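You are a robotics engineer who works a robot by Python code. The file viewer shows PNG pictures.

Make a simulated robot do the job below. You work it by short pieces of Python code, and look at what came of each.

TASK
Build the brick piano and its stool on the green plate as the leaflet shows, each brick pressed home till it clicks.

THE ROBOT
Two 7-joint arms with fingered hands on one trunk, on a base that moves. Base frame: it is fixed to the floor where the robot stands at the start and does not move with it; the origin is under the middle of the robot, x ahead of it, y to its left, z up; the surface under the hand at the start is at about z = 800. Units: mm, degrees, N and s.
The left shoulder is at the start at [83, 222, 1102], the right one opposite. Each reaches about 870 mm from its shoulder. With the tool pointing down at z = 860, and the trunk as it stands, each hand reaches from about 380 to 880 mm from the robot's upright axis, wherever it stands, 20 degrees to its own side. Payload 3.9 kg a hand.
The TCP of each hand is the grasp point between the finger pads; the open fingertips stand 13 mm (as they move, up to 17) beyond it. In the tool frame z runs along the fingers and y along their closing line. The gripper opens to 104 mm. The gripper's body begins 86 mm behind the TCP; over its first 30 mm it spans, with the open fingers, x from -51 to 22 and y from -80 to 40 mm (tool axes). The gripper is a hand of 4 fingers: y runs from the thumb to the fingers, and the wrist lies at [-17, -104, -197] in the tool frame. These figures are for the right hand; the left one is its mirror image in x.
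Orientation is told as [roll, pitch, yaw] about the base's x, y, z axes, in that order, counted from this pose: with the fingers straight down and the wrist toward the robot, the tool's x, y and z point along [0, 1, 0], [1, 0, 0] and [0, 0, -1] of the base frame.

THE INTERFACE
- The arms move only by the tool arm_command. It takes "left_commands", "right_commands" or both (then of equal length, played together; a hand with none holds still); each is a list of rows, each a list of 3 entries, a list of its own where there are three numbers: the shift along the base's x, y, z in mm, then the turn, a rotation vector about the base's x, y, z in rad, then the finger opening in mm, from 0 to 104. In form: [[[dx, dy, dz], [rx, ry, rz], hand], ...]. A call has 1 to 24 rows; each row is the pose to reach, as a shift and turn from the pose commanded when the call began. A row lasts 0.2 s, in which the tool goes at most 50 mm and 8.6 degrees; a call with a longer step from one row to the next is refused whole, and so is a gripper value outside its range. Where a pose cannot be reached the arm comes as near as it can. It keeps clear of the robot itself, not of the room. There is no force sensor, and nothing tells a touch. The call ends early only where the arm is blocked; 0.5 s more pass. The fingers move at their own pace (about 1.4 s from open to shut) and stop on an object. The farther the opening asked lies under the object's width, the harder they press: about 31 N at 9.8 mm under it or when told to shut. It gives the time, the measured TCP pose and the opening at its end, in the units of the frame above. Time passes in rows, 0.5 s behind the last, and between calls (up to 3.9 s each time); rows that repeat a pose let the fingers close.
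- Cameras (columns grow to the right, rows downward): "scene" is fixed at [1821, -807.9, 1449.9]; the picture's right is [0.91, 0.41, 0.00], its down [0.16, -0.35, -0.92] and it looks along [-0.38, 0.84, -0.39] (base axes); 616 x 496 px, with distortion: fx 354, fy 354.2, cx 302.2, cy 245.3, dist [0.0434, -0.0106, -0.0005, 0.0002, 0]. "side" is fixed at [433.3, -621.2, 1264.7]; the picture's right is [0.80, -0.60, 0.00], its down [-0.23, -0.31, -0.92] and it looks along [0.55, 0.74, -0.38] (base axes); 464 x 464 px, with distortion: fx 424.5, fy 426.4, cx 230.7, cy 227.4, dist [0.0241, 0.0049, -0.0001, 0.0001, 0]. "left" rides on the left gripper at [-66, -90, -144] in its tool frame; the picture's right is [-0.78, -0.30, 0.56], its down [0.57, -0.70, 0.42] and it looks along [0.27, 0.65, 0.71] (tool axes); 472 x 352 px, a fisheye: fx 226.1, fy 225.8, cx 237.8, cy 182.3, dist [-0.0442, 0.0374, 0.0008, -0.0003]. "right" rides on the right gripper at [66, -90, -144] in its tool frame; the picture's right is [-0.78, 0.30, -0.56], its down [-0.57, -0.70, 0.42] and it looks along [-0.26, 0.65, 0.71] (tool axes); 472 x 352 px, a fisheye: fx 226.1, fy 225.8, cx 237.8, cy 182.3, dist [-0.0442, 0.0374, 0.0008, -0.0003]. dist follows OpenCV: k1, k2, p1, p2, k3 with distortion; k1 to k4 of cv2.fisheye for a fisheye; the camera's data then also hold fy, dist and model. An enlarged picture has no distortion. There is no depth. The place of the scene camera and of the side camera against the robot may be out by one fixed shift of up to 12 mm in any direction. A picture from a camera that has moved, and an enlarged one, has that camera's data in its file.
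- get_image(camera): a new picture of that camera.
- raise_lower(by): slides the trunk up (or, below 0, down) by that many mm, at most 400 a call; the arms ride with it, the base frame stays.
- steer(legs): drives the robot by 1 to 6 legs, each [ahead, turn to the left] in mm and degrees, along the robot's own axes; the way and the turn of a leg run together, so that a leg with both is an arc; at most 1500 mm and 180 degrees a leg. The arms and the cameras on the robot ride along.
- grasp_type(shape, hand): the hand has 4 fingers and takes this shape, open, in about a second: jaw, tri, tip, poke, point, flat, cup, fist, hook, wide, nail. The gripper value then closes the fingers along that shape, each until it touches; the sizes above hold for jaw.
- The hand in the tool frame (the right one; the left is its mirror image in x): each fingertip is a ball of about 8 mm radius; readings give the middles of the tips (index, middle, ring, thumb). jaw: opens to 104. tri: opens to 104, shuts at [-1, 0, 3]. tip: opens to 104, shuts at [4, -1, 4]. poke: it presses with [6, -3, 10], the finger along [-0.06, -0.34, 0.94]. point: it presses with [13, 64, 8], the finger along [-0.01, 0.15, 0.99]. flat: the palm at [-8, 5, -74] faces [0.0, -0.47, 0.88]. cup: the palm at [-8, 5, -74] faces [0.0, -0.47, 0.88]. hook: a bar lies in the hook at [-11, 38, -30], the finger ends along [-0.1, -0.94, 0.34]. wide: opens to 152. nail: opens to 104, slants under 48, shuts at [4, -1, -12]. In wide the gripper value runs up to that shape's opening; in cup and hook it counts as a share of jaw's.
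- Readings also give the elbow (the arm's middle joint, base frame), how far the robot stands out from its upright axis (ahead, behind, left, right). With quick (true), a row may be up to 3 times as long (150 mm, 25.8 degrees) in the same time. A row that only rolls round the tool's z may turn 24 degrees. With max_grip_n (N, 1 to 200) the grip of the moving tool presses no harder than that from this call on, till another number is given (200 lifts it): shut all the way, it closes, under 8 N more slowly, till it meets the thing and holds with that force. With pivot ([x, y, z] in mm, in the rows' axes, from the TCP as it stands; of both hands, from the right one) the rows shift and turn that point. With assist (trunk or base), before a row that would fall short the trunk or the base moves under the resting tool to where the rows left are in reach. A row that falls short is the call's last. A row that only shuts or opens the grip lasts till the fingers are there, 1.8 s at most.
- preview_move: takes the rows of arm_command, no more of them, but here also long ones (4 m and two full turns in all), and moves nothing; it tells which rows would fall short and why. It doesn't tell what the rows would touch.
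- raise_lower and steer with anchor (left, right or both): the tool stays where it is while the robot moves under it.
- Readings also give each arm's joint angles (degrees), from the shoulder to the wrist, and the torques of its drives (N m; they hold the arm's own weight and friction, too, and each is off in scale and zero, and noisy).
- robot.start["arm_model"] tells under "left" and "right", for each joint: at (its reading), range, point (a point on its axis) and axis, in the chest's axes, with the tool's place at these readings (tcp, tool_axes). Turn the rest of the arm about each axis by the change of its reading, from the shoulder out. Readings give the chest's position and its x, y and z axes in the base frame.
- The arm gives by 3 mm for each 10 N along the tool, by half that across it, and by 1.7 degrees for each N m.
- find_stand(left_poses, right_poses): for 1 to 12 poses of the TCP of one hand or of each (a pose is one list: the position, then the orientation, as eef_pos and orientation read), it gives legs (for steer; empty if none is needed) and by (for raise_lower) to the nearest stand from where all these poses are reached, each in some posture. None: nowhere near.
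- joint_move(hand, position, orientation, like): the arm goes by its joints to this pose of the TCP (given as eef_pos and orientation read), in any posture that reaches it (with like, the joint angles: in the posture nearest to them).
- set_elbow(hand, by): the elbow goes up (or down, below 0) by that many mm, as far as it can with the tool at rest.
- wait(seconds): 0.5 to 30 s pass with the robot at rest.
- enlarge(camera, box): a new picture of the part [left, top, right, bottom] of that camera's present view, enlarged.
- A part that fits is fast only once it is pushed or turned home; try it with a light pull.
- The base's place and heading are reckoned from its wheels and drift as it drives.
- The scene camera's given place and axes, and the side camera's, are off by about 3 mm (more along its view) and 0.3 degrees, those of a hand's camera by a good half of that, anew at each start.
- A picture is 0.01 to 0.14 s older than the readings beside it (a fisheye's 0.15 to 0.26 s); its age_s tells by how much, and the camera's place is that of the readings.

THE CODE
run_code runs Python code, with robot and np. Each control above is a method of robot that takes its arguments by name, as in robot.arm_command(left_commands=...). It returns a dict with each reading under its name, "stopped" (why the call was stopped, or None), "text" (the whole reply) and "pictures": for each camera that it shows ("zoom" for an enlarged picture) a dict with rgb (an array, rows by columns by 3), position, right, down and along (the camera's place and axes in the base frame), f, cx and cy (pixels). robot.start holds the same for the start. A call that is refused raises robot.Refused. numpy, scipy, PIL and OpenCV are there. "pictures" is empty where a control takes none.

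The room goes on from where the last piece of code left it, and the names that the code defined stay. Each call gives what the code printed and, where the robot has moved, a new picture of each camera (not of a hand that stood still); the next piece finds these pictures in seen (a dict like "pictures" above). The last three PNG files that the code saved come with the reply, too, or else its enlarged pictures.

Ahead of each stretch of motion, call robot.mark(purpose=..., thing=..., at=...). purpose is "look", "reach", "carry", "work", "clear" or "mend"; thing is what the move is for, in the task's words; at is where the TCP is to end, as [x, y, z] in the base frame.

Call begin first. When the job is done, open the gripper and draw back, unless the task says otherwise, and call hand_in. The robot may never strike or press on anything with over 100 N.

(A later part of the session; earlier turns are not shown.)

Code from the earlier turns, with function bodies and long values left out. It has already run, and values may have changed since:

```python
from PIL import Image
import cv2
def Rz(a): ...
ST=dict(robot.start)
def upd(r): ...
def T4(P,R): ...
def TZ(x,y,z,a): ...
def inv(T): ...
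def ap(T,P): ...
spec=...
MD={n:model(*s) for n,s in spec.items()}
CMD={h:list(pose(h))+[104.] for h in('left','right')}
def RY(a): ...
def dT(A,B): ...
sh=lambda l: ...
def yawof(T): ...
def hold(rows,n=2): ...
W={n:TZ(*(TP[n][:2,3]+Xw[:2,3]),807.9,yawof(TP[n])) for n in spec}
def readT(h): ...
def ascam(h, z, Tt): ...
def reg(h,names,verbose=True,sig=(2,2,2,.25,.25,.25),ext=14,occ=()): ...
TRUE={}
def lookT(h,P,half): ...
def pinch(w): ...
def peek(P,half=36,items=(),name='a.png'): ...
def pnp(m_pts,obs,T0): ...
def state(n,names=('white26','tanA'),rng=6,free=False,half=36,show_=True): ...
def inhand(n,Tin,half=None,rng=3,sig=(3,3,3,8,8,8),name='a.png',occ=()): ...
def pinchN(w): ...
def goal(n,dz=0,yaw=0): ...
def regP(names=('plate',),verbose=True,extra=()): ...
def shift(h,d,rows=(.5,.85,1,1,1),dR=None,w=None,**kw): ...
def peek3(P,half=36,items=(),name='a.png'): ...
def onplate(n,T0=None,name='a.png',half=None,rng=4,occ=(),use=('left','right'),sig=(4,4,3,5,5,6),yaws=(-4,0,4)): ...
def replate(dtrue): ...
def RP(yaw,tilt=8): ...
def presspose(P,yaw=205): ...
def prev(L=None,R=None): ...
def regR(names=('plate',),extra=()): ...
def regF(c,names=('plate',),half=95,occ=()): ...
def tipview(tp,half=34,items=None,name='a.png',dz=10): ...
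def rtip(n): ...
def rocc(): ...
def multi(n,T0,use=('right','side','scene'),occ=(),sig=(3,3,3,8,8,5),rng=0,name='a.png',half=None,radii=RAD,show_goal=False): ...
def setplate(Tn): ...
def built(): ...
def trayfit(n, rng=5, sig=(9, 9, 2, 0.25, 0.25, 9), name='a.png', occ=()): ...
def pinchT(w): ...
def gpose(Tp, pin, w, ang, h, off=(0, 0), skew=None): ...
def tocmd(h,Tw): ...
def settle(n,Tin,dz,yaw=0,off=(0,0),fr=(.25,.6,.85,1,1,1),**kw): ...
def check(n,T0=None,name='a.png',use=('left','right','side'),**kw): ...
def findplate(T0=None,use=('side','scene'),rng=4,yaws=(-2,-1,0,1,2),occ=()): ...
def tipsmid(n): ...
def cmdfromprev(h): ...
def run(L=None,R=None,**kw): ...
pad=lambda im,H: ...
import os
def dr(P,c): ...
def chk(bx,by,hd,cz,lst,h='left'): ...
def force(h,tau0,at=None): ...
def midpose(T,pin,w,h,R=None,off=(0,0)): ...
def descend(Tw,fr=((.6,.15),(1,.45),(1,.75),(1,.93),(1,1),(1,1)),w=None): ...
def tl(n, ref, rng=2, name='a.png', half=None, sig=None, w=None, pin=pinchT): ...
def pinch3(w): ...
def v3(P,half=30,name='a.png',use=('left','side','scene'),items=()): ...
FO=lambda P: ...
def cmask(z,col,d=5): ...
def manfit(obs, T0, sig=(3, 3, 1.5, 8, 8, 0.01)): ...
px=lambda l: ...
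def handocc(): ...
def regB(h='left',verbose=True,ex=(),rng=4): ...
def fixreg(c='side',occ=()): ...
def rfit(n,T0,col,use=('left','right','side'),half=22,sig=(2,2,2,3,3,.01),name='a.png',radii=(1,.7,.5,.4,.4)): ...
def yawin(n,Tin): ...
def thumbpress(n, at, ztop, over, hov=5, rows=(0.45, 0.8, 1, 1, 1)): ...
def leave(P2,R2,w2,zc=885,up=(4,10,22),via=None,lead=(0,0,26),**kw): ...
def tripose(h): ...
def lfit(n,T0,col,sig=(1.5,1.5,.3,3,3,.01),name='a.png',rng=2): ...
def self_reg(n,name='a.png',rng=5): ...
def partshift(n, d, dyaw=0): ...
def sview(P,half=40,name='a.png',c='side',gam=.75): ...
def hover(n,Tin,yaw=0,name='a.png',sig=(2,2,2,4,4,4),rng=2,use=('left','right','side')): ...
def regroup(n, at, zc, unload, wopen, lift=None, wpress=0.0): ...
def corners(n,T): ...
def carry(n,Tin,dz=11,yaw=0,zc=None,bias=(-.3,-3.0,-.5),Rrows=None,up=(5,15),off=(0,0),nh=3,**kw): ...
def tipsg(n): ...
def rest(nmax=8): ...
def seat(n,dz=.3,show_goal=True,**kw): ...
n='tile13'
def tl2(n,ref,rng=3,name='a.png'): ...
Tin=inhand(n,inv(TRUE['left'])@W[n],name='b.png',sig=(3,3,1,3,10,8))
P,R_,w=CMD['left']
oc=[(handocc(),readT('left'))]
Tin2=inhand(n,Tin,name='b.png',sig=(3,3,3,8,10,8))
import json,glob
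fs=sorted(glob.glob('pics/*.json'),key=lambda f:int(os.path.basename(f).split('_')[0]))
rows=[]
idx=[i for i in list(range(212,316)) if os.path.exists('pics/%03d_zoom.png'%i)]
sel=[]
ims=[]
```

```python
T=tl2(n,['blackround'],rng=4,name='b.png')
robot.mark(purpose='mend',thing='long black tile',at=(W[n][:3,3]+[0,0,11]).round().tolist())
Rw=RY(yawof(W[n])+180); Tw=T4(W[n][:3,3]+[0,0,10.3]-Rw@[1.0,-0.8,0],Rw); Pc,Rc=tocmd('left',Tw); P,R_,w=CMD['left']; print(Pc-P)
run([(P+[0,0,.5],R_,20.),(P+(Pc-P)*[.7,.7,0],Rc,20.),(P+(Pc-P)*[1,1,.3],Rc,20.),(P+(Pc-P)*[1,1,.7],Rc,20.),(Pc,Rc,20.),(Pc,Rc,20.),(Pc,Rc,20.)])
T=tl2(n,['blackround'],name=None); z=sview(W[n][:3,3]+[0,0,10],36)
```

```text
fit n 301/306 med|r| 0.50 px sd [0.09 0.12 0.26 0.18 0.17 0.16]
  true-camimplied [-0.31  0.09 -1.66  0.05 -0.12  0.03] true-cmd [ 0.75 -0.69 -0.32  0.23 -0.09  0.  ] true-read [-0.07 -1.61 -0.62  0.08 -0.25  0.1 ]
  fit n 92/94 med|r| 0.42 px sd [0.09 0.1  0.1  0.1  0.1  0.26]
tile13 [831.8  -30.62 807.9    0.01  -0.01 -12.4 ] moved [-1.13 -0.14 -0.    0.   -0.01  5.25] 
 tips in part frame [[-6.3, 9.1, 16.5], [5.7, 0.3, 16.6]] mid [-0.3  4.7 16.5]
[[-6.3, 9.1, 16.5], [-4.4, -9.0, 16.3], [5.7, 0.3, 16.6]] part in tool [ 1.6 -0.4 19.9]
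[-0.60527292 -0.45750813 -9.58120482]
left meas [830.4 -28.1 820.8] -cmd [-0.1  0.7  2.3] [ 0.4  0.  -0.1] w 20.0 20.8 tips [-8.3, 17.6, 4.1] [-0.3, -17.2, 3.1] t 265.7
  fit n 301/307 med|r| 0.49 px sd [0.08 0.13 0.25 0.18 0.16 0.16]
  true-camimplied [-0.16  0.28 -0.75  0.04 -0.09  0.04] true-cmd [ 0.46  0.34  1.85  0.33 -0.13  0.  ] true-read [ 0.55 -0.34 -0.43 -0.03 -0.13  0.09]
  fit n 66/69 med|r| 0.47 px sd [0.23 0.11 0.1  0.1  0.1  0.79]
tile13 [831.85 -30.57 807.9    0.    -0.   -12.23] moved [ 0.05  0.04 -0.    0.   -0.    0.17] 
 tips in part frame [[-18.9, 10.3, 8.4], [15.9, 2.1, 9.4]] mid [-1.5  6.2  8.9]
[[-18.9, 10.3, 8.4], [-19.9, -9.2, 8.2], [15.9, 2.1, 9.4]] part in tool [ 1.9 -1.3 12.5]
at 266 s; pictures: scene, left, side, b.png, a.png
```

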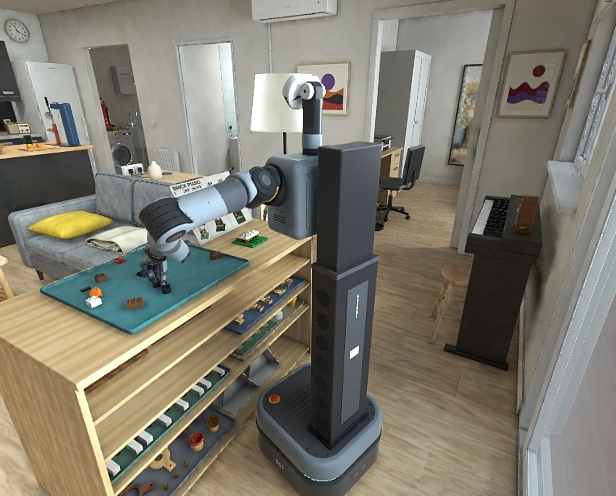

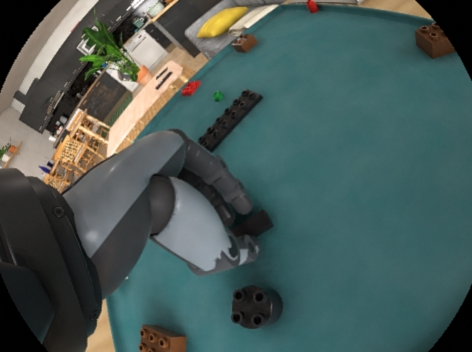

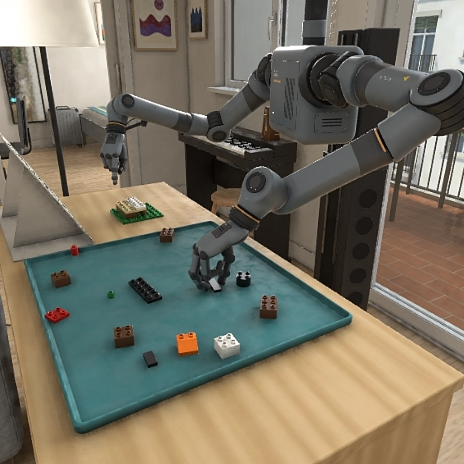

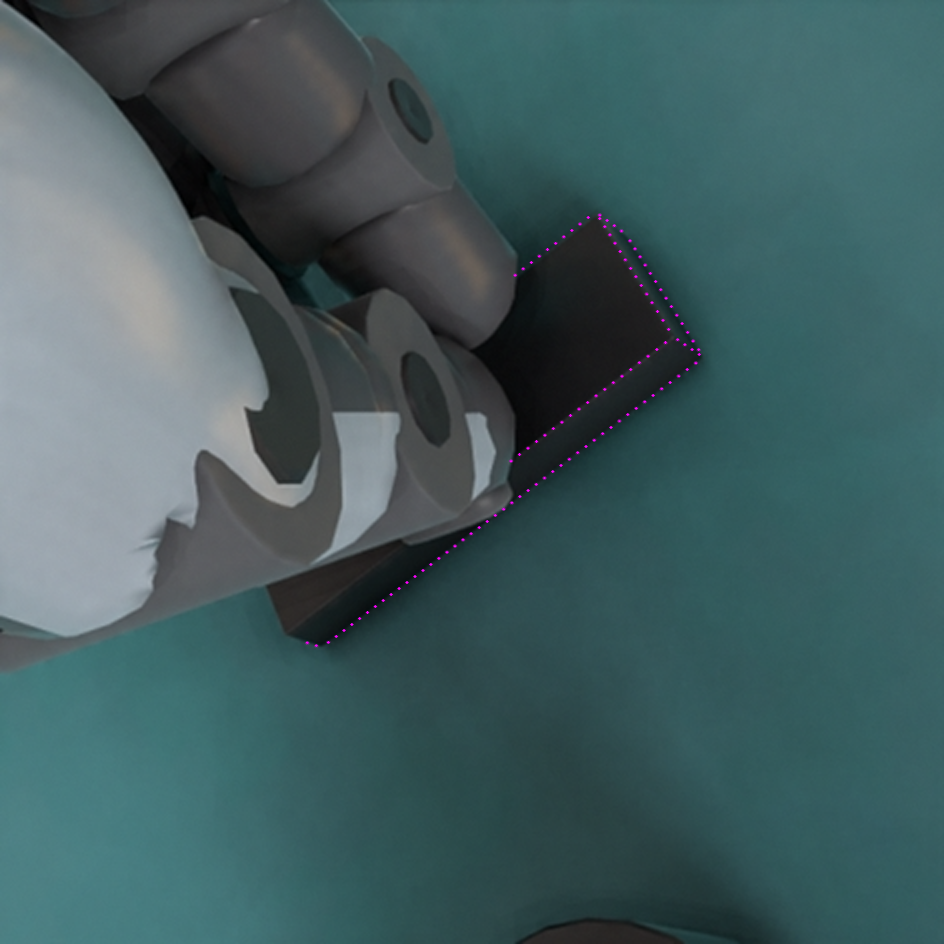

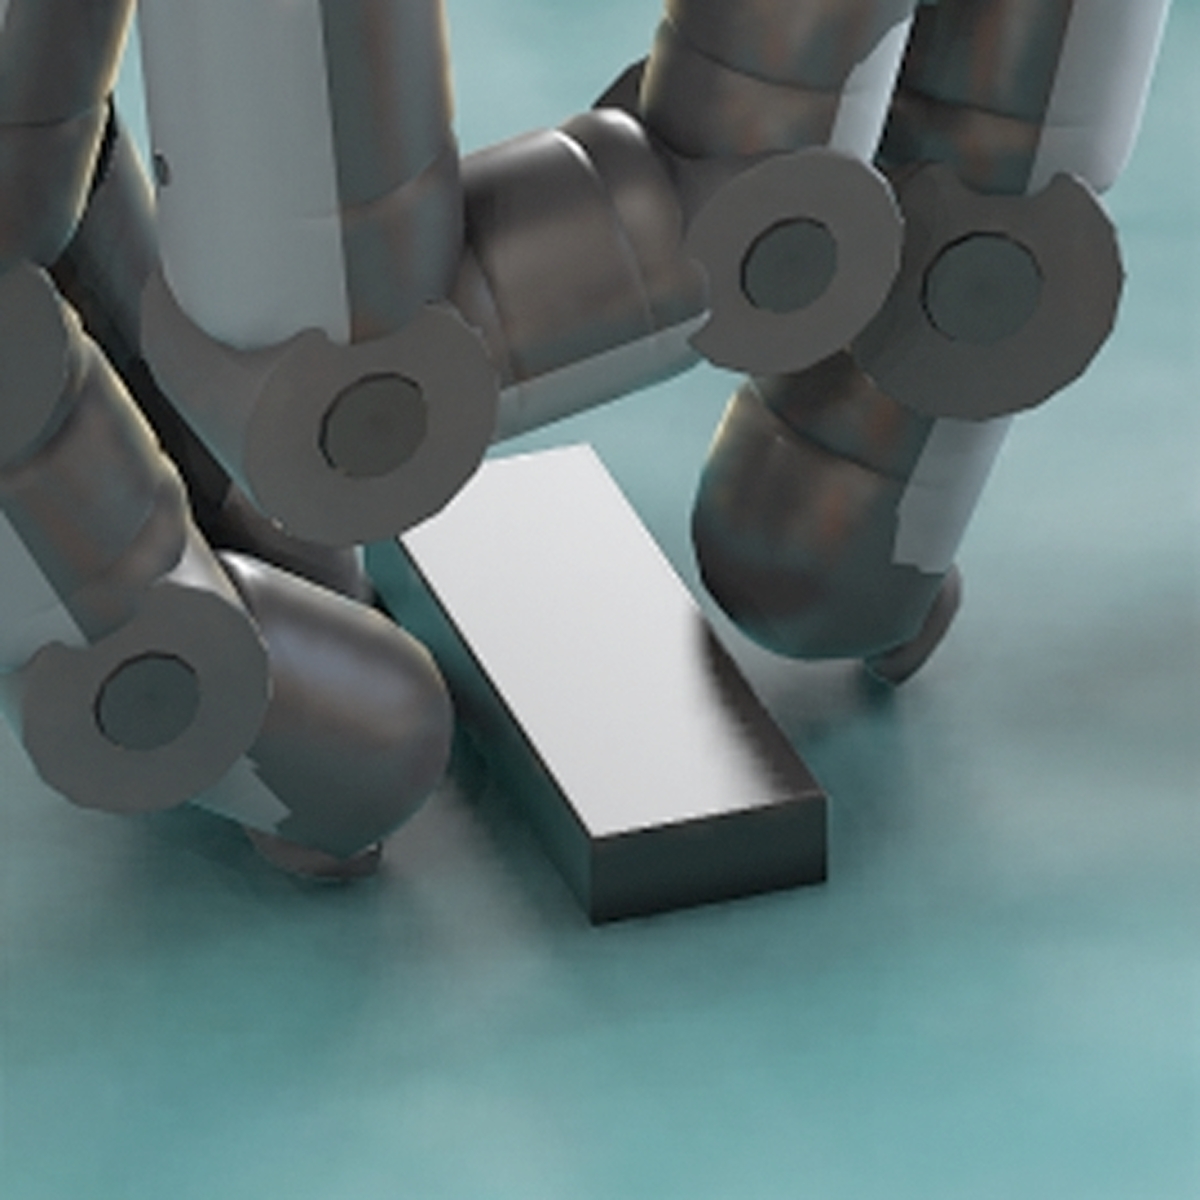

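```python
P,R_,w=CMD['left']; run([(P+[0,-.4,-.3],R_,0.)]*7,max_grip_n=8); print(ST['left_fingertips'])
oc=[(handocc(),readT('left'))]; reg('left',['blackround'],occ=oc,sig=(6,6,3,.25,.25,.25))
Tin=inhand(n,inv(TRUE['left'])@W[n],name='b.png',sig=(3,3,1,3,10,8),rng=4); print(ap(inv(Tin),np.array(ST['left_fingertips'])[[0,1,3]]).round(1).tolist())
z=sview(W[n][:3,3]+[0,0,10],36)
```

```text
left meas [831.9 -27.2 821.7] -cmd [1.4 2.  3.5] [ 0.4  0.1 -0.1] w 0.0 6.4 tips [-8.1, 10.9, 4.5] [1.0, -14.1, 4.3] t 267.7
[[-8.1, 10.9, 4.5], [11.3, 10.9, 3.2], [29.5, -6.8, -59.3], [1.0, -14.1, 4.3]]
  fit n 303/307 med|r| 0.51 px sd [0.08 0.13 0.24 0.18 0.16 0.16]
  true-camimplied [ 0.67 -0.3  -2.44  0.05 -0.08  0.07] true-cmd [ 1.17  1.42  3.11  0.34 -0.04 -0.11] true-read [-0.25 -0.56 -0.37 -0.04 -0.14 -0.02]
  fit n 58/59 med|r| 0.30 px sd [0.6  0.23 0.91 1.09 1.14 0.78]
tile13 [831.85 -30.31 807.75   0.78  -1.92 -11.39] slip in tool axes [-0.26  0.05  0.15  1.91 -0.81 -0.86] tips [[-11.1, 10.9, 9.3], [13.7, 1.3, 8.8]]
[[-11.1, 10.9, 9.3], [-11.5, -8.5, 10.9], [13.7, 1.3, 8.8]]
at 268 s; pictures: scene, left, side, b.png, a.png
```

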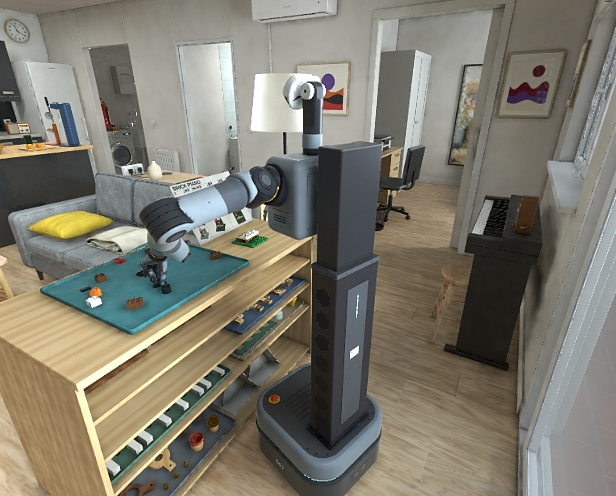

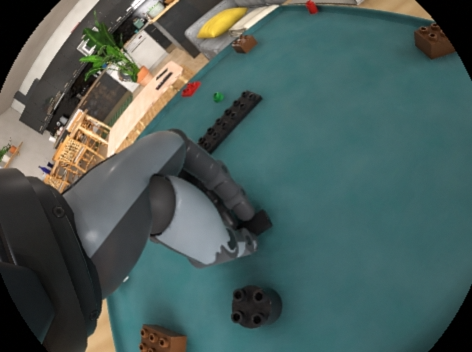

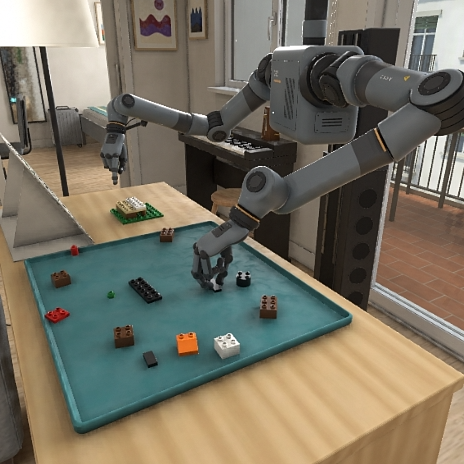

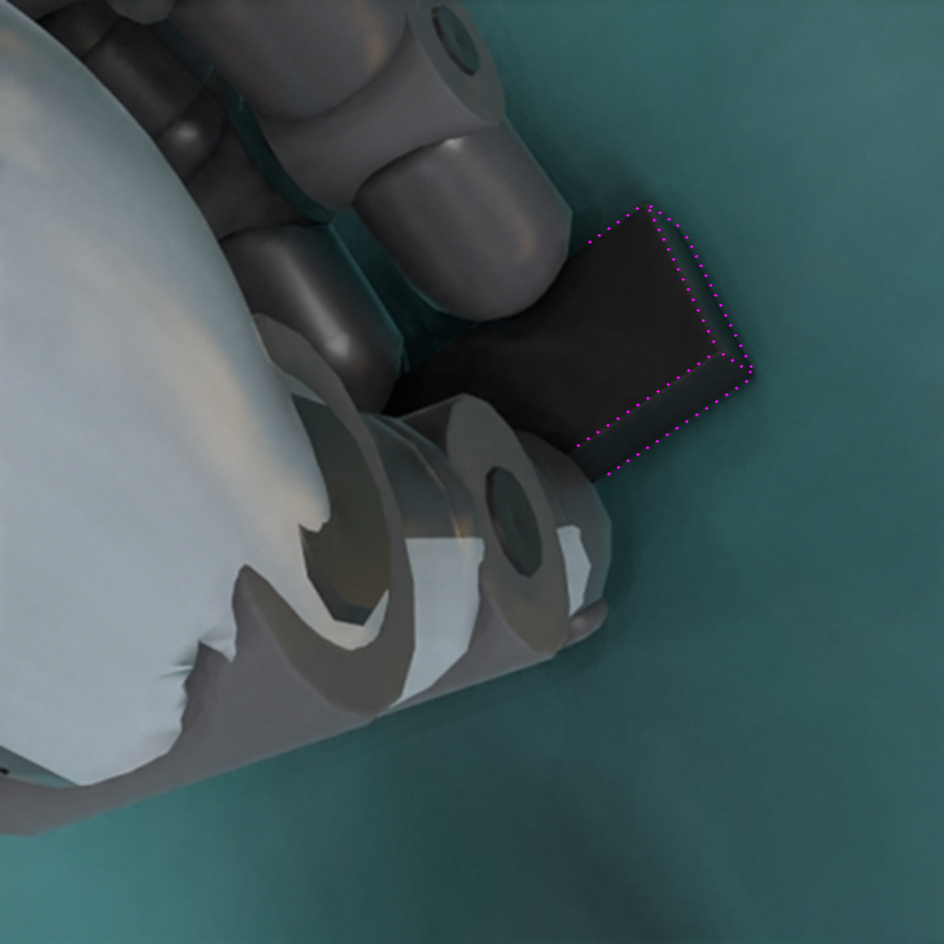

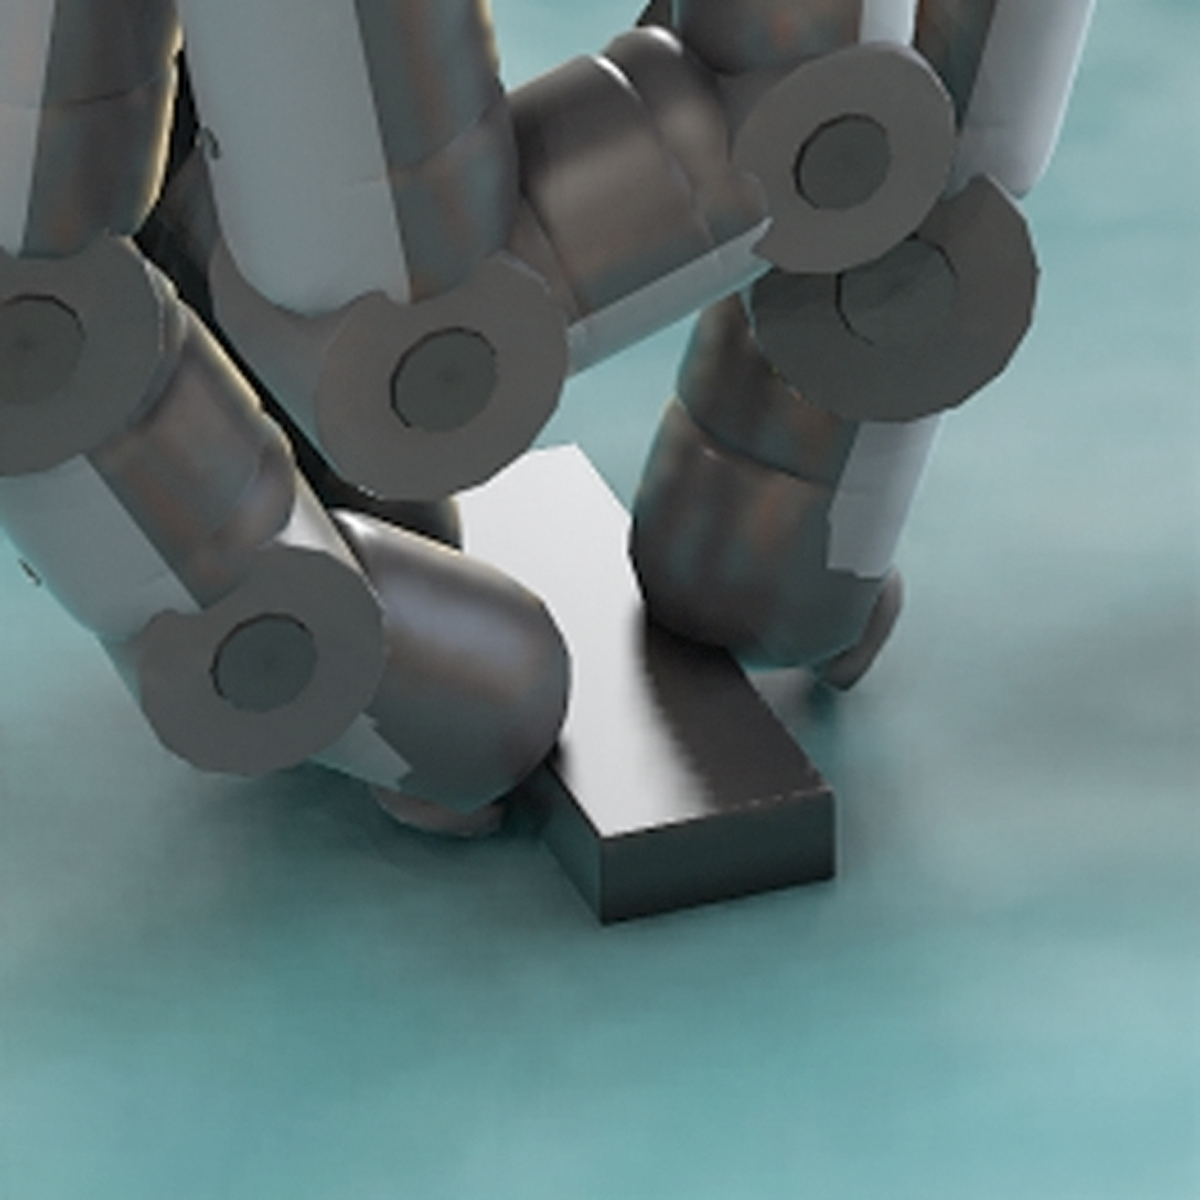

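```python
W[n]=TZ(831.85,-30.35,807.9,-11.5)
P,R_,w=CMD['left']; Rn=RY(yawof(W[n])+180+12)
run([(P+[0,0,1.5],R_,16.),(P+[0,0,3.5],R_,22.),(P+[0,0,10],R_,26.),(P+[0,0,19],Rz(6)@R_,40.),(P+[0,0,23],Rn,60.)])
upd(robot.grasp_type(shape='nail',hand='left')); CMD['left'][2]=104.
P,R_,w=CMD['left']; Pc=W[n][:3,3]+[0,0,9.7+12]-Rn@[-4,-.5,-12.6]-[.6,-.3,-.4]; print(Pc-P)
run([(P,R_,17.)]*1+[(P+(Pc-P)*[f,f,g],R_,17.) for f,g in((.3,0),(.7,0),(1,.05),(1,.1),(1,.2),(1,.5),(1,.8),(1,1),(1,1),(1,1),(1,1))],max_grip_n=10); print(ST['left_fingertips'])
T=tl2(n,['blackround']); z=sview(W[n][:3,3]+[0,0,14],36,name='b.png')
```

```text
left meas [831.3 -29.3 843.6] -cmd [ 0.8 -0.1  2.4] [0.4 0.  0. ] w 60.0 46.6 tips [-10.4, 34.7, 4.2] [0.1, -33.7, 3.2] t 269.2
[  0.30147938  -4.87314269 -23.81879518]
left meas [830.5 -33.4 817.4] -cmd [-0.3  0.7  0. ] [ 0.3 -0.1  0. ] w 17.0 18.7 tips [-8.5, 14.7, -12.1] [-0.9, -18.5, -13.5] t 274.7
[[-8.5, 14.7, -12.1], [10.7, -3.3, -46.1], [30.0, -7.4, -54.0], [-0.9, -18.5, -13.5]]
  fit n 262/272 med|r| 0.53 px sd [0.07 0.17 0.27 0.18 0.16 0.17]
  true-camimplied [-0.26 -0.37 -1.83  0.04 -0.05  0.06] true-cmd [ 1.   -0.1  -0.97  0.35 -0.16  0.04] true-read [ 1.29 -0.75 -0.97  0.05 -0.06  0.04]
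  fit n 104/107 med|r| 0.52 px sd [0.1  0.1  0.1  0.1  0.1  0.29]
tile13 [831.24 -31.68 807.89  -0.    -0.01  -8.83] moved [-0.61 -1.33 -0.01 -0.   -0.01  2.67] 
 tips in part frame [[-15.0, 3.6, 20.7], [19.0, 1.5, 22.1]] mid [ 2.   2.5 21.4]
[[-15.0, 3.6, 20.6], [5.8, -12.7, 54.6], [19.0, 1.5, 22.1]] part in tool [-2.4  0.5  8.5]
at 275 s; pictures: scene, left, side, a.png, b.png
```

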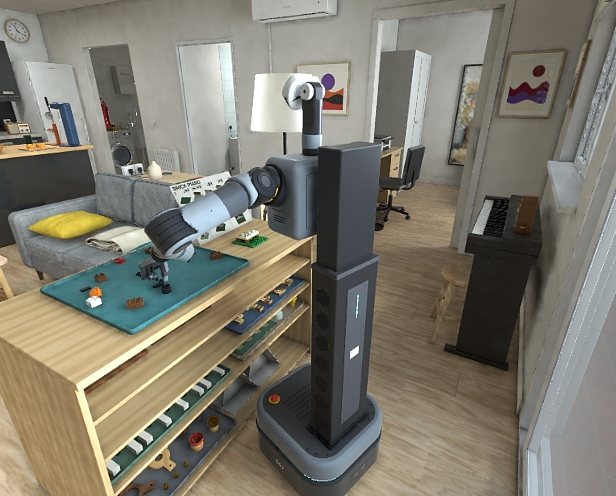

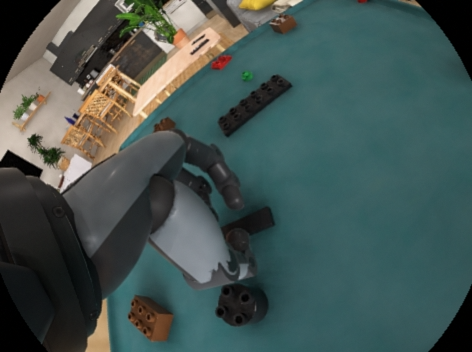

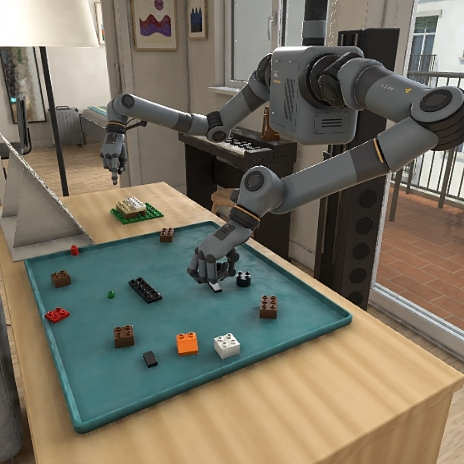

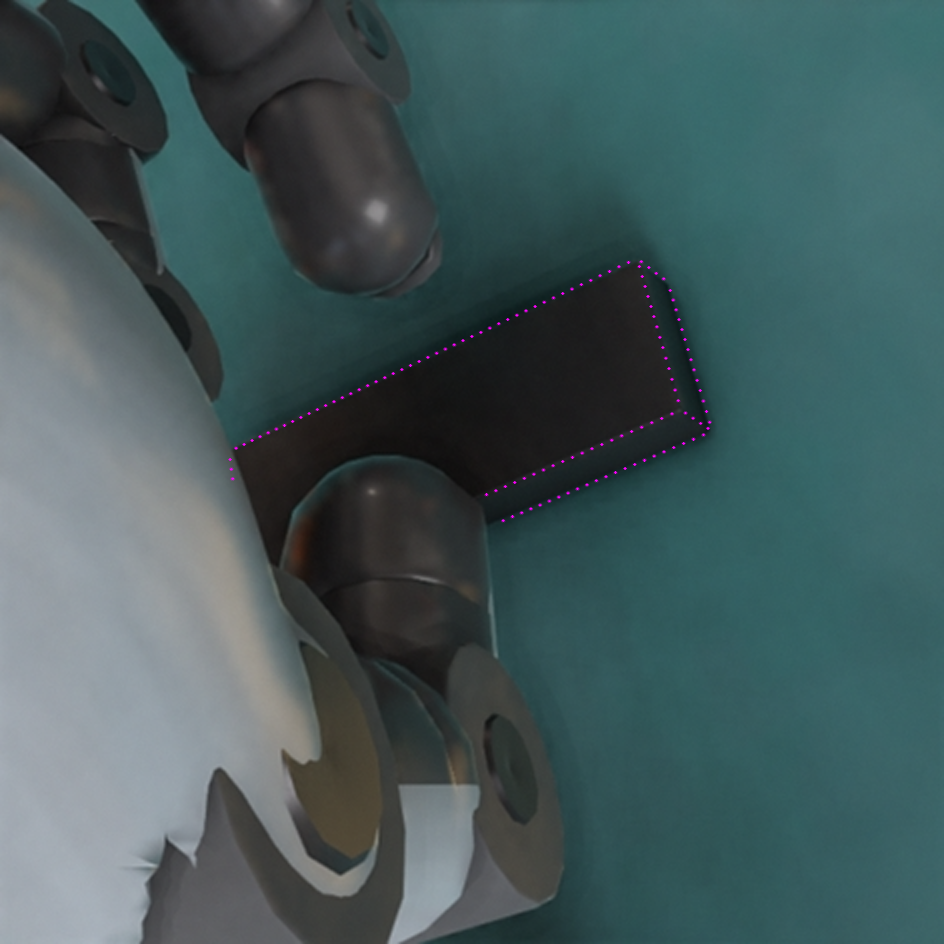

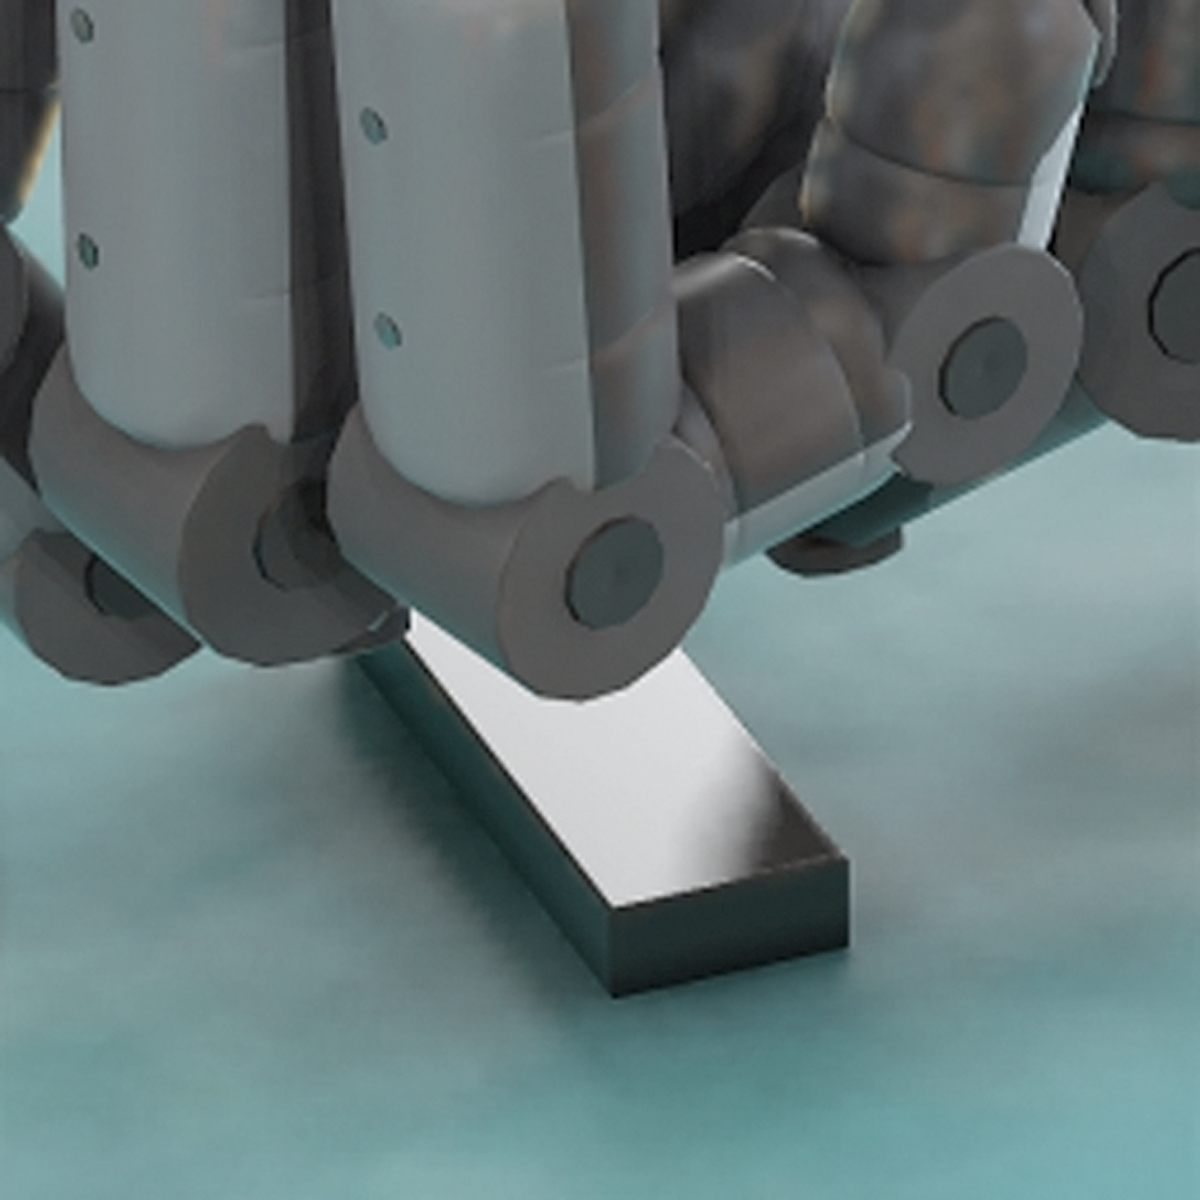

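```python
print(spec); print({k:(MD[k]['h'],MD[k]['nx'],MD[k]['ny']) for k in MD})
n='tile13'
print(ST['left_fingertips'])
v3(W[n][:3,3]+[0,0,8],45,items=[(MD[n],W[n])])
```

```text
{'b26': (2, 6, 19.2, 'box'), 'gold': (1, 2, 6.4, 'box'), 'leg1': (1, 1, 19.2, 'round'), 'leg2': (1, 1, 19.2, 'round'), 'tanA': (4, 3, 6.4, 'box'), 'tanB': (4, 3, 6.4, 'box'), 'white26': (2, 6, 6.4, 'box'), 'tile12': (1, 2, 6.4, 'tile'), 'tile13': (1, 3, 6.4, 'tile'), 'b23a': (2, 3, 19.2, 'box'), 'b23b': (2, 3, 19.2, 'box'), 'b22a': (2, 2, 19.2, 'box'), 'b22b': (2, 2, 19.2, 'box'), 'white22': (2, 2, 19.2, 'box'), 'black26': (2, 6, 6.4, 'box'), 'orange': (2, 2, 19.2, 'slope'), 'red11': (1, 1, 19.2, 'round'), 'green': (1, 1, 6.4, 'round'), 'blackround': (2, 2, 19.2, 'round'), 'red22': (2, 2, 6.4, 'box'), 'plate': (8, 8, 6.4, 'box')}
{'b26': (19.2, 2, 6), 'gold': (6.4, 1, 2), 'leg1': (19.2, 1, 1), 'leg2': (19.2, 1, 1), 'tanA': (6.4, 4, 3), 'tanB': (6.4, 4, 3), 'white26': (6.4, 2, 6), 'tile12': (6.4, 1, 2), 'tile13': (6.4, 1, 3), 'b23a': (19.2, 2, 3), 'b23b': (19.2, 2, 3), 'b22a': (19.2, 2, 2), 'b22b': (19.2, 2, 2), 'white22': (19.2, 2, 2), 'black26': (6.4, 2, 6), 'orange': (19.2, 2, 2), 'red11': (19.2, 1, 1), 'green': (6.4, 1, 1), 'blackround': (19.2, 2, 2), 'red22': (6.4, 2, 2), 'plate': (6.4, 8, 8)}
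[[-8.5, 14.7, -12.1], [10.7, -3.3, -46.1], [30.0, -7.4, -54.0], [-0.9, -18.5, -13.5]]
at 275 s; pictures: a.png
```

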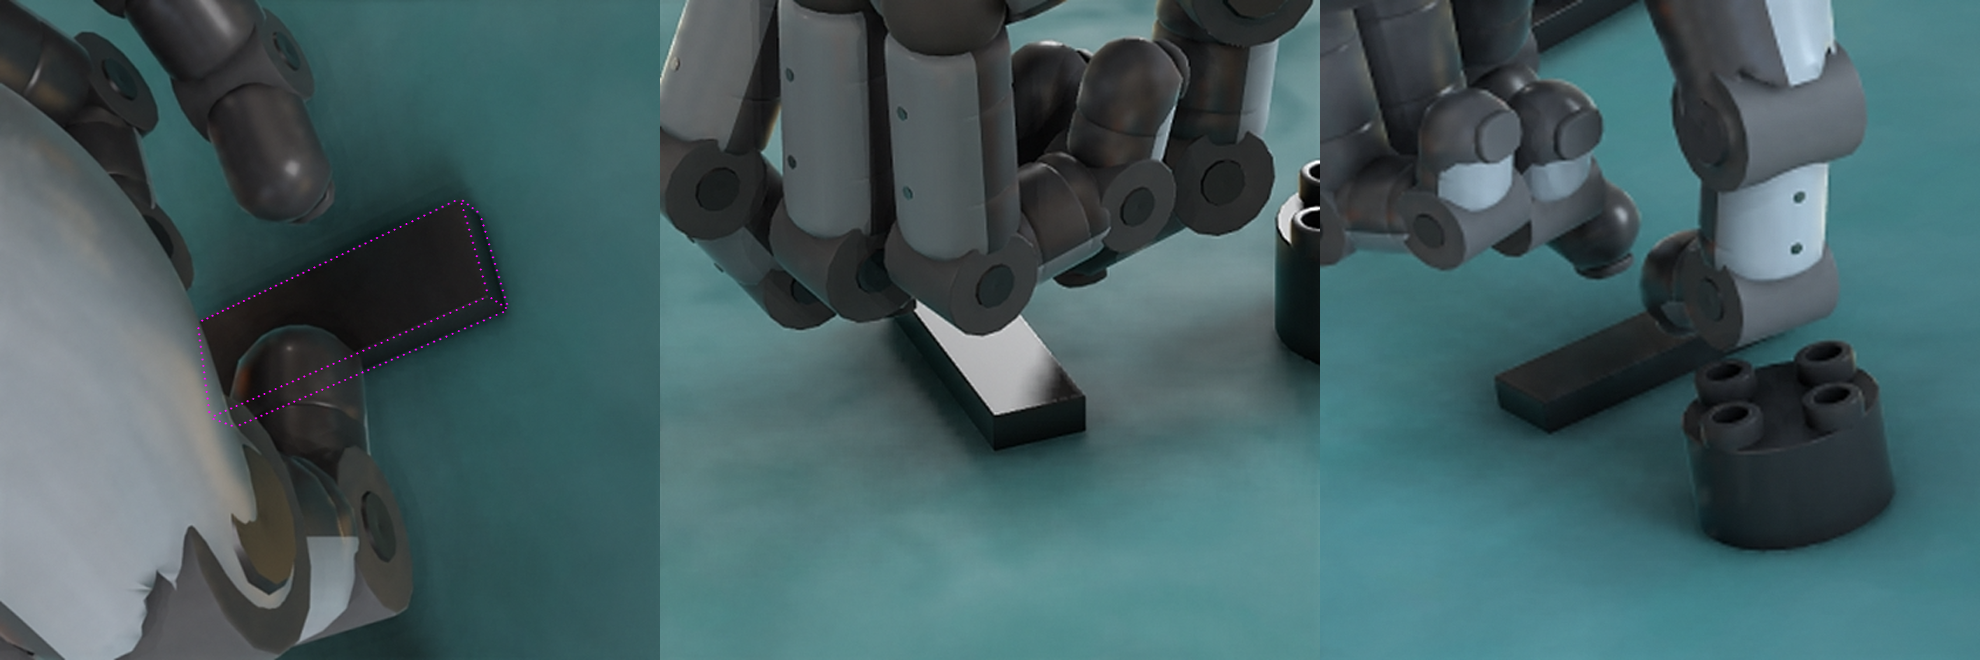

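```python
n='tile13'
R=RY(yawof(W[n])+192); Pt=W[n][:3,3]-R@np.array([-4.4,-1.2,0]); Pt[2]=807.9+9.5-12.1
Tw=T4(Pt,R); print(ap(inv(W[n])@Tw,np.array(ST['left_fingertips'])[[0,3]]).round(1))
L=descend(Tw,fr=((.7,.1),(1,.35),(1,.65),(1,.9),(1,1),(1,1),(1,1),(1,1)))
assert prev(L)
robot.mark(purpose='reach',thing='long black tile',at=[float(x) for x in L[-1][0]])
tau0=np.array(ST['left_joint torques'])
run(L)
print(force('left',tau0))
T=tl2(n,['blackround'],name=None)
v3(W[n][:3,3]+[0,0,8],40,items=[(MD[n],W[n])])
```

```text
[[-16.4   0.7   9.5]
 [ 17.6   0.2  10.9]]
step [ -1.5  -2.  -11.1]
every row is in reach
left meas [828.7 -35.6 807. ] -cmd [-0.6  0.4  0.7] [ 0.2 -0.1 -0.3] w 17.0 18.7 tips [-8.5, 14.7, -12.1] [-0.9, -18.5, -13.5] t 276.4
[ 1.7 -2.   1.6]
  fit n 252/260 med|r| 0.54 px sd [0.06 0.18 0.26 0.18 0.16 0.17]
  true-camimplied [ 0.48  0.16 -0.84  0.05 -0.04  0.02] true-cmd [ 0.09 -0.87 -0.33  0.28 -0.17 -0.22] true-read [ 0.68 -1.31 -1.06  0.13 -0.12  0.1 ]
  fit n 101/106 med|r| 0.57 px sd [0.1  0.11 0.1  0.1  0.1  0.35]
tile13 [831.2  -31.59 807.89  -0.    -0.01  -9.  ] moved [-0.04  0.09 -0.01 -0.   -0.01 -0.16] 
 tips in part frame [[-17.1, -0.2, 10.1], [16.9, -0.8, 11.6]] mid [-0.1 -0.5 10.8]
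[[-17.1, -0.2, 10.1], [4.4, -15.3, 44.2], [16.9, -0.8, 11.5]] part in tool [-5.2 -2.1 -2. ]
at 276 s; pictures: scene, left, side, a.png
```

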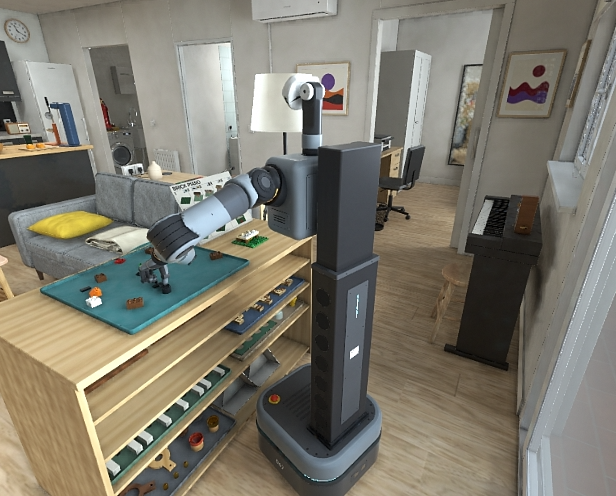

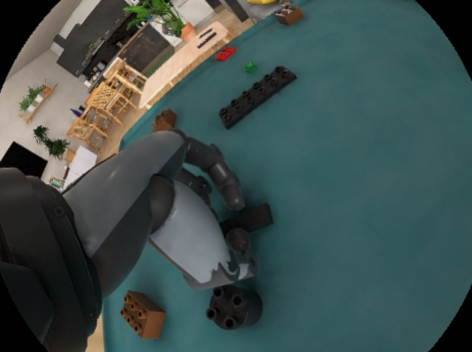

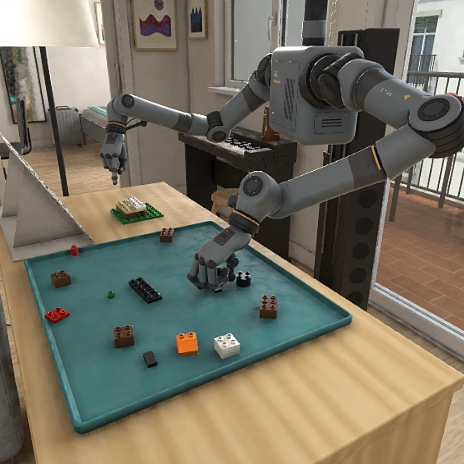

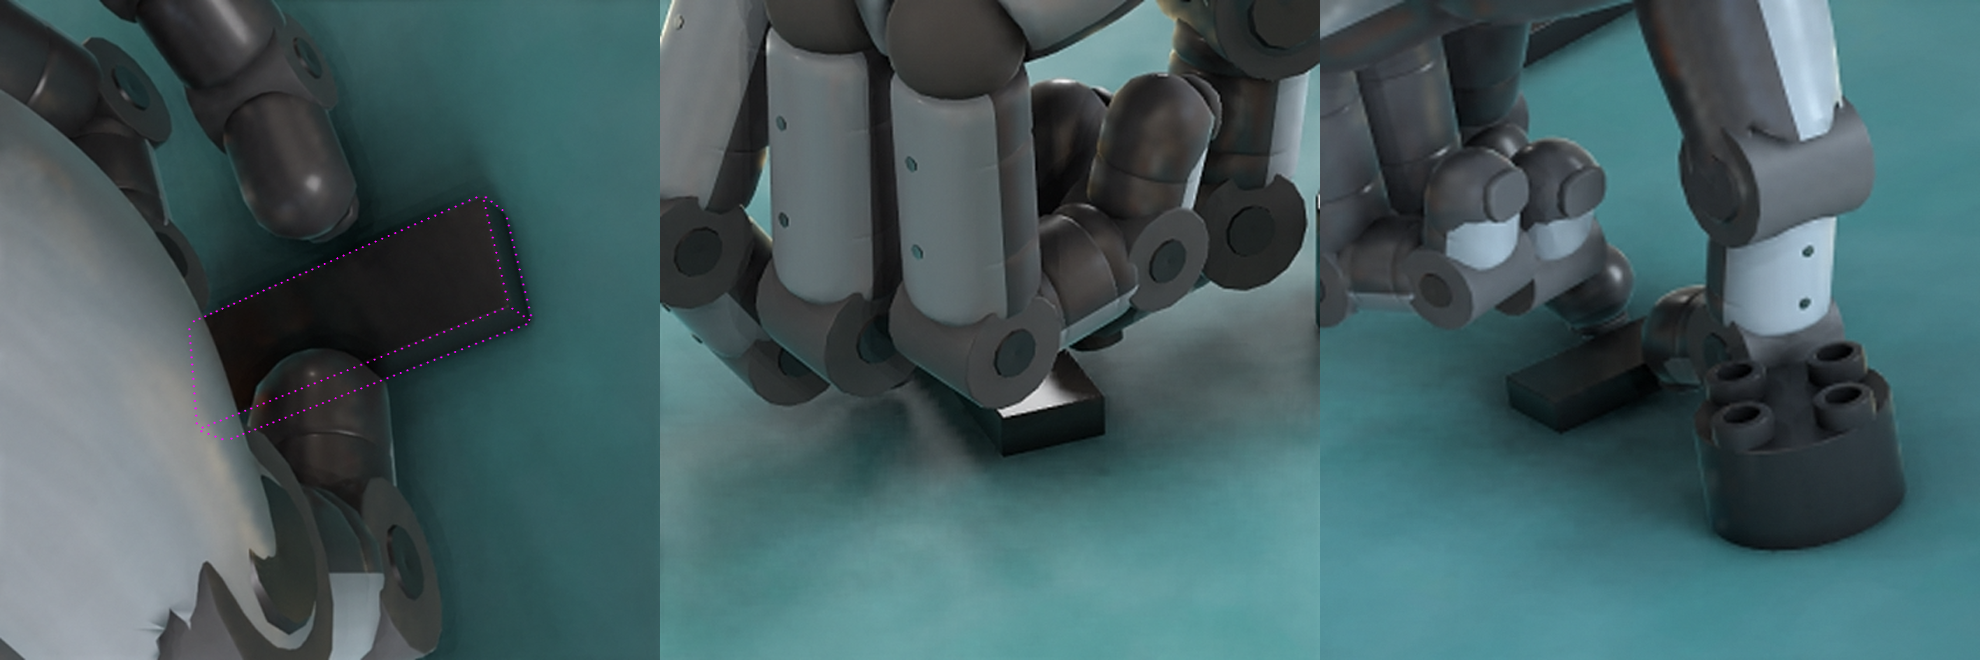

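```python
P,R_,w=CMD['left']
L=[(P+[0,0,-.7],R_,17.)]+[(P+[0,0,-.7],R_,0.)]*7
run(L,max_grip_n=5)
print(ST['left_fingertips'])
Tt=reg('left',['blackround'],occ=[(handocc(),readT('left'))],sig=(6,6,3,.25,.25,.25))
Tin=inhand(n,inv(Tt)@W[n],name=None)
v3(W[n][:3,3]+[0,0,8],36,items=[(MD[n],Tt@Tin)])
```

```text
left meas [830.4 -36.  806.1] -cmd [1.1 0.  0.5] [ 0.2 -0.1 -0.3] w 0.0 10.6 tips [-7.7, 10.8, -11.5] [-0.4, -14.9, -13.0] t 278.3
[[-7.7, 10.8, -11.5], [10.8, -3.2, -54.6], [30.2, -6.2, -61.8], [-0.4, -14.9, -13.0]]
  fit n 271/280 med|r| 0.53 px sd [0.07 0.17 0.24 0.18 0.16 0.17]
  true-camimplied [-0.91 -0.52 -1.03  0.05 -0.06  0.08] true-cmd [ 1.05 -0.35  0.03  0.13 -0.15 -0.21] true-read [-0.07 -0.39 -0.5  -0.02 -0.1   0.12]
  fit n 87/93 med|r| 0.24 px sd [0.69 0.35 1.09 1.12 0.93 0.67]
tile13 [831.36 -31.92 807.61  -1.12  -2.15  -8.76] slip in tool axes [ 0.34 -0.15  0.29  1.88  1.53 -0.21] tips [[-12.1, 0.6, 9.9], [14.6, -1.3, 10.4]]
at 278 s; pictures: scene, left, side, a.png
```

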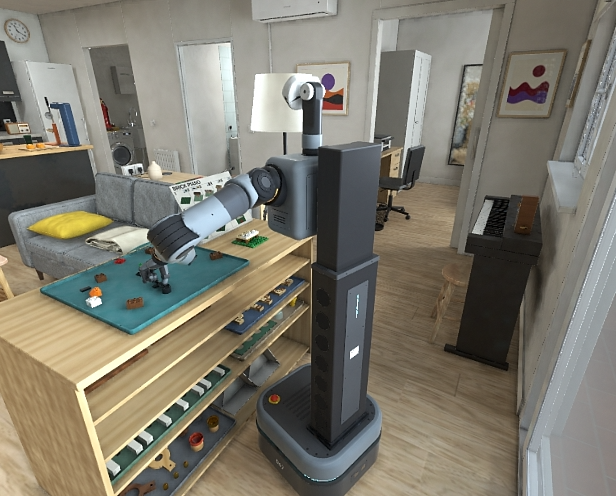

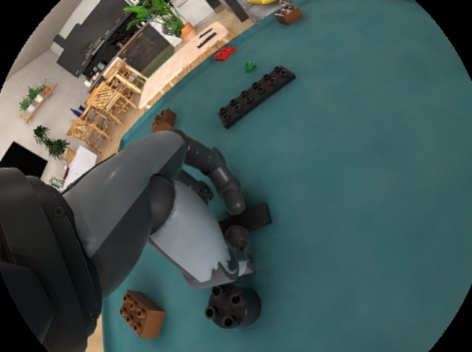

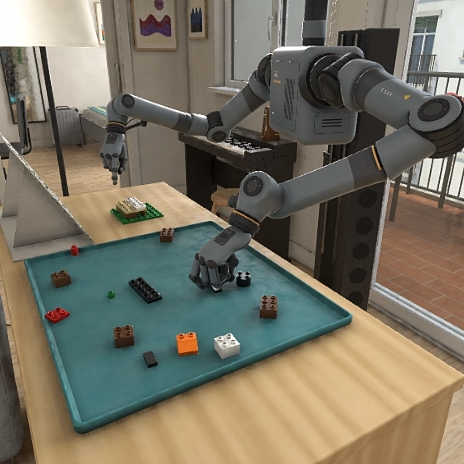

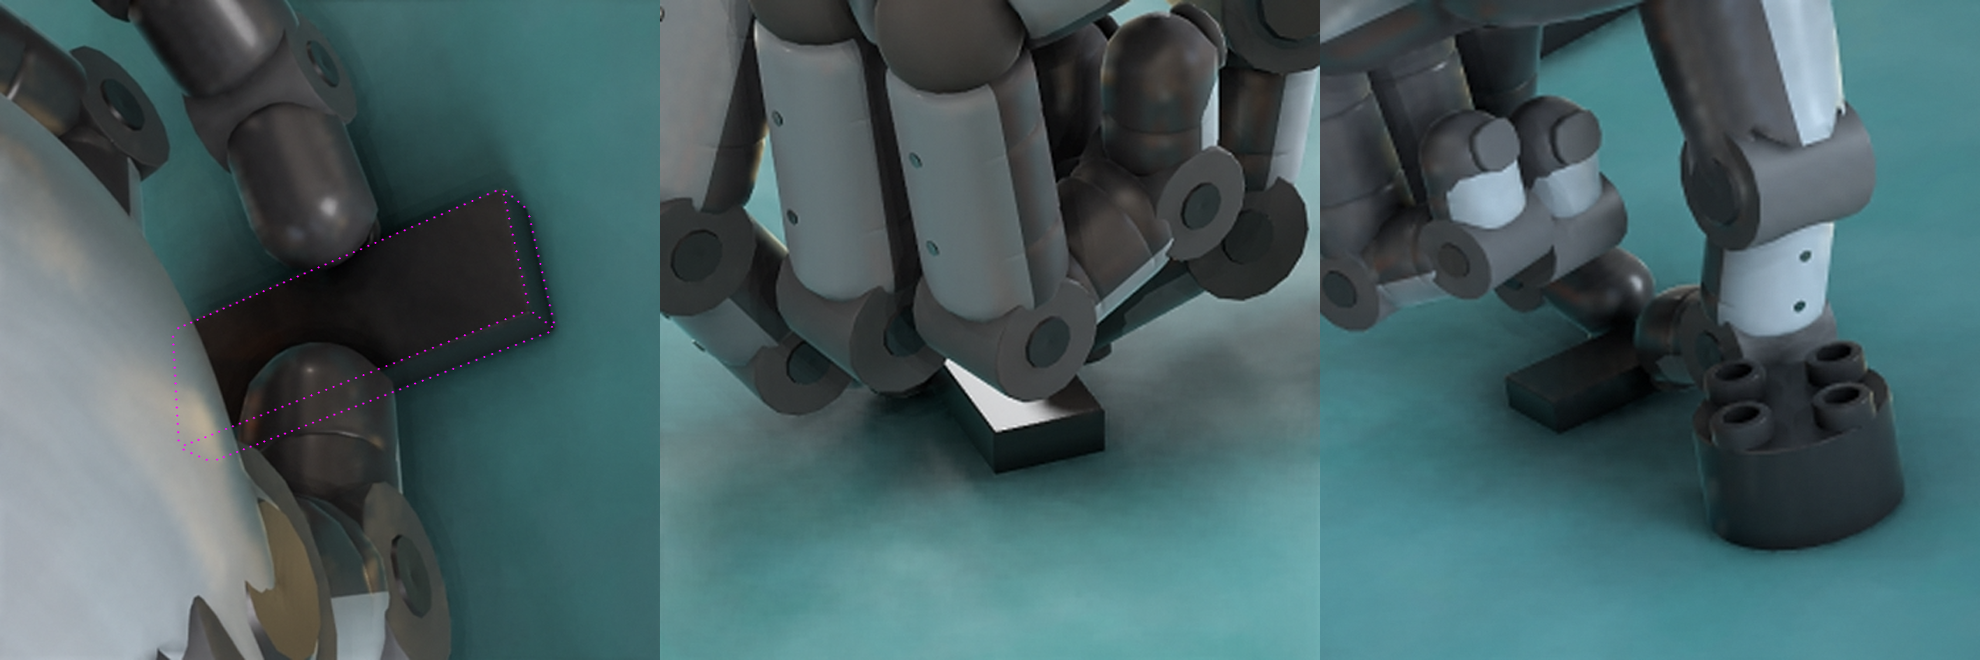

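```python
P,R_,w=CMD['left']
robot.mark(purpose='carry',thing='long black tile',at=[float(x) for x in goal(n,3)[:3,3]])
L=[(P+[0,0,z],R_,0.) for z in (1.5,4,8,12,14,14,14)]
run(L)
print(ST['left_fingertips'])
Tt=reg('left',['blackround'],occ=[(handocc(),readT('left'))],sig=(6,6,3,.25,.25,.25))
v3(W[n][:3,3]+[0,0,16],36,items=[(MD[n],Tt@Tin)])
```

```text
left meas [829.3 -36.1 818.3] -cmd [ 0.  -0.1 -1.3] [ 0.2 -0.1 -0.3] w 0.0 10.2 tips [-7.7, 10.8, -11.5] [-0.4, -14.9, -13.0] t 279.8
[[-7.7, 10.8, -11.5], [10.8, -3.2, -54.6], [29.9, -5.2, -62.0], [-0.4, -14.9, -13.0]]
  fit n 298/308 med|r| 0.50 px sd [0.06 0.16 0.24 0.18 0.16 0.16]
  true-camimplied [ 0.48  0.37 -0.41  0.04 -0.09  0.04] true-cmd [ 0.39 -0.77 -1.27  0.25 -0.16 -0.24] true-read [ 0.37 -0.71 -0.    0.1  -0.1   0.08]
at 280 s; pictures: scene, left, side, a.png
```

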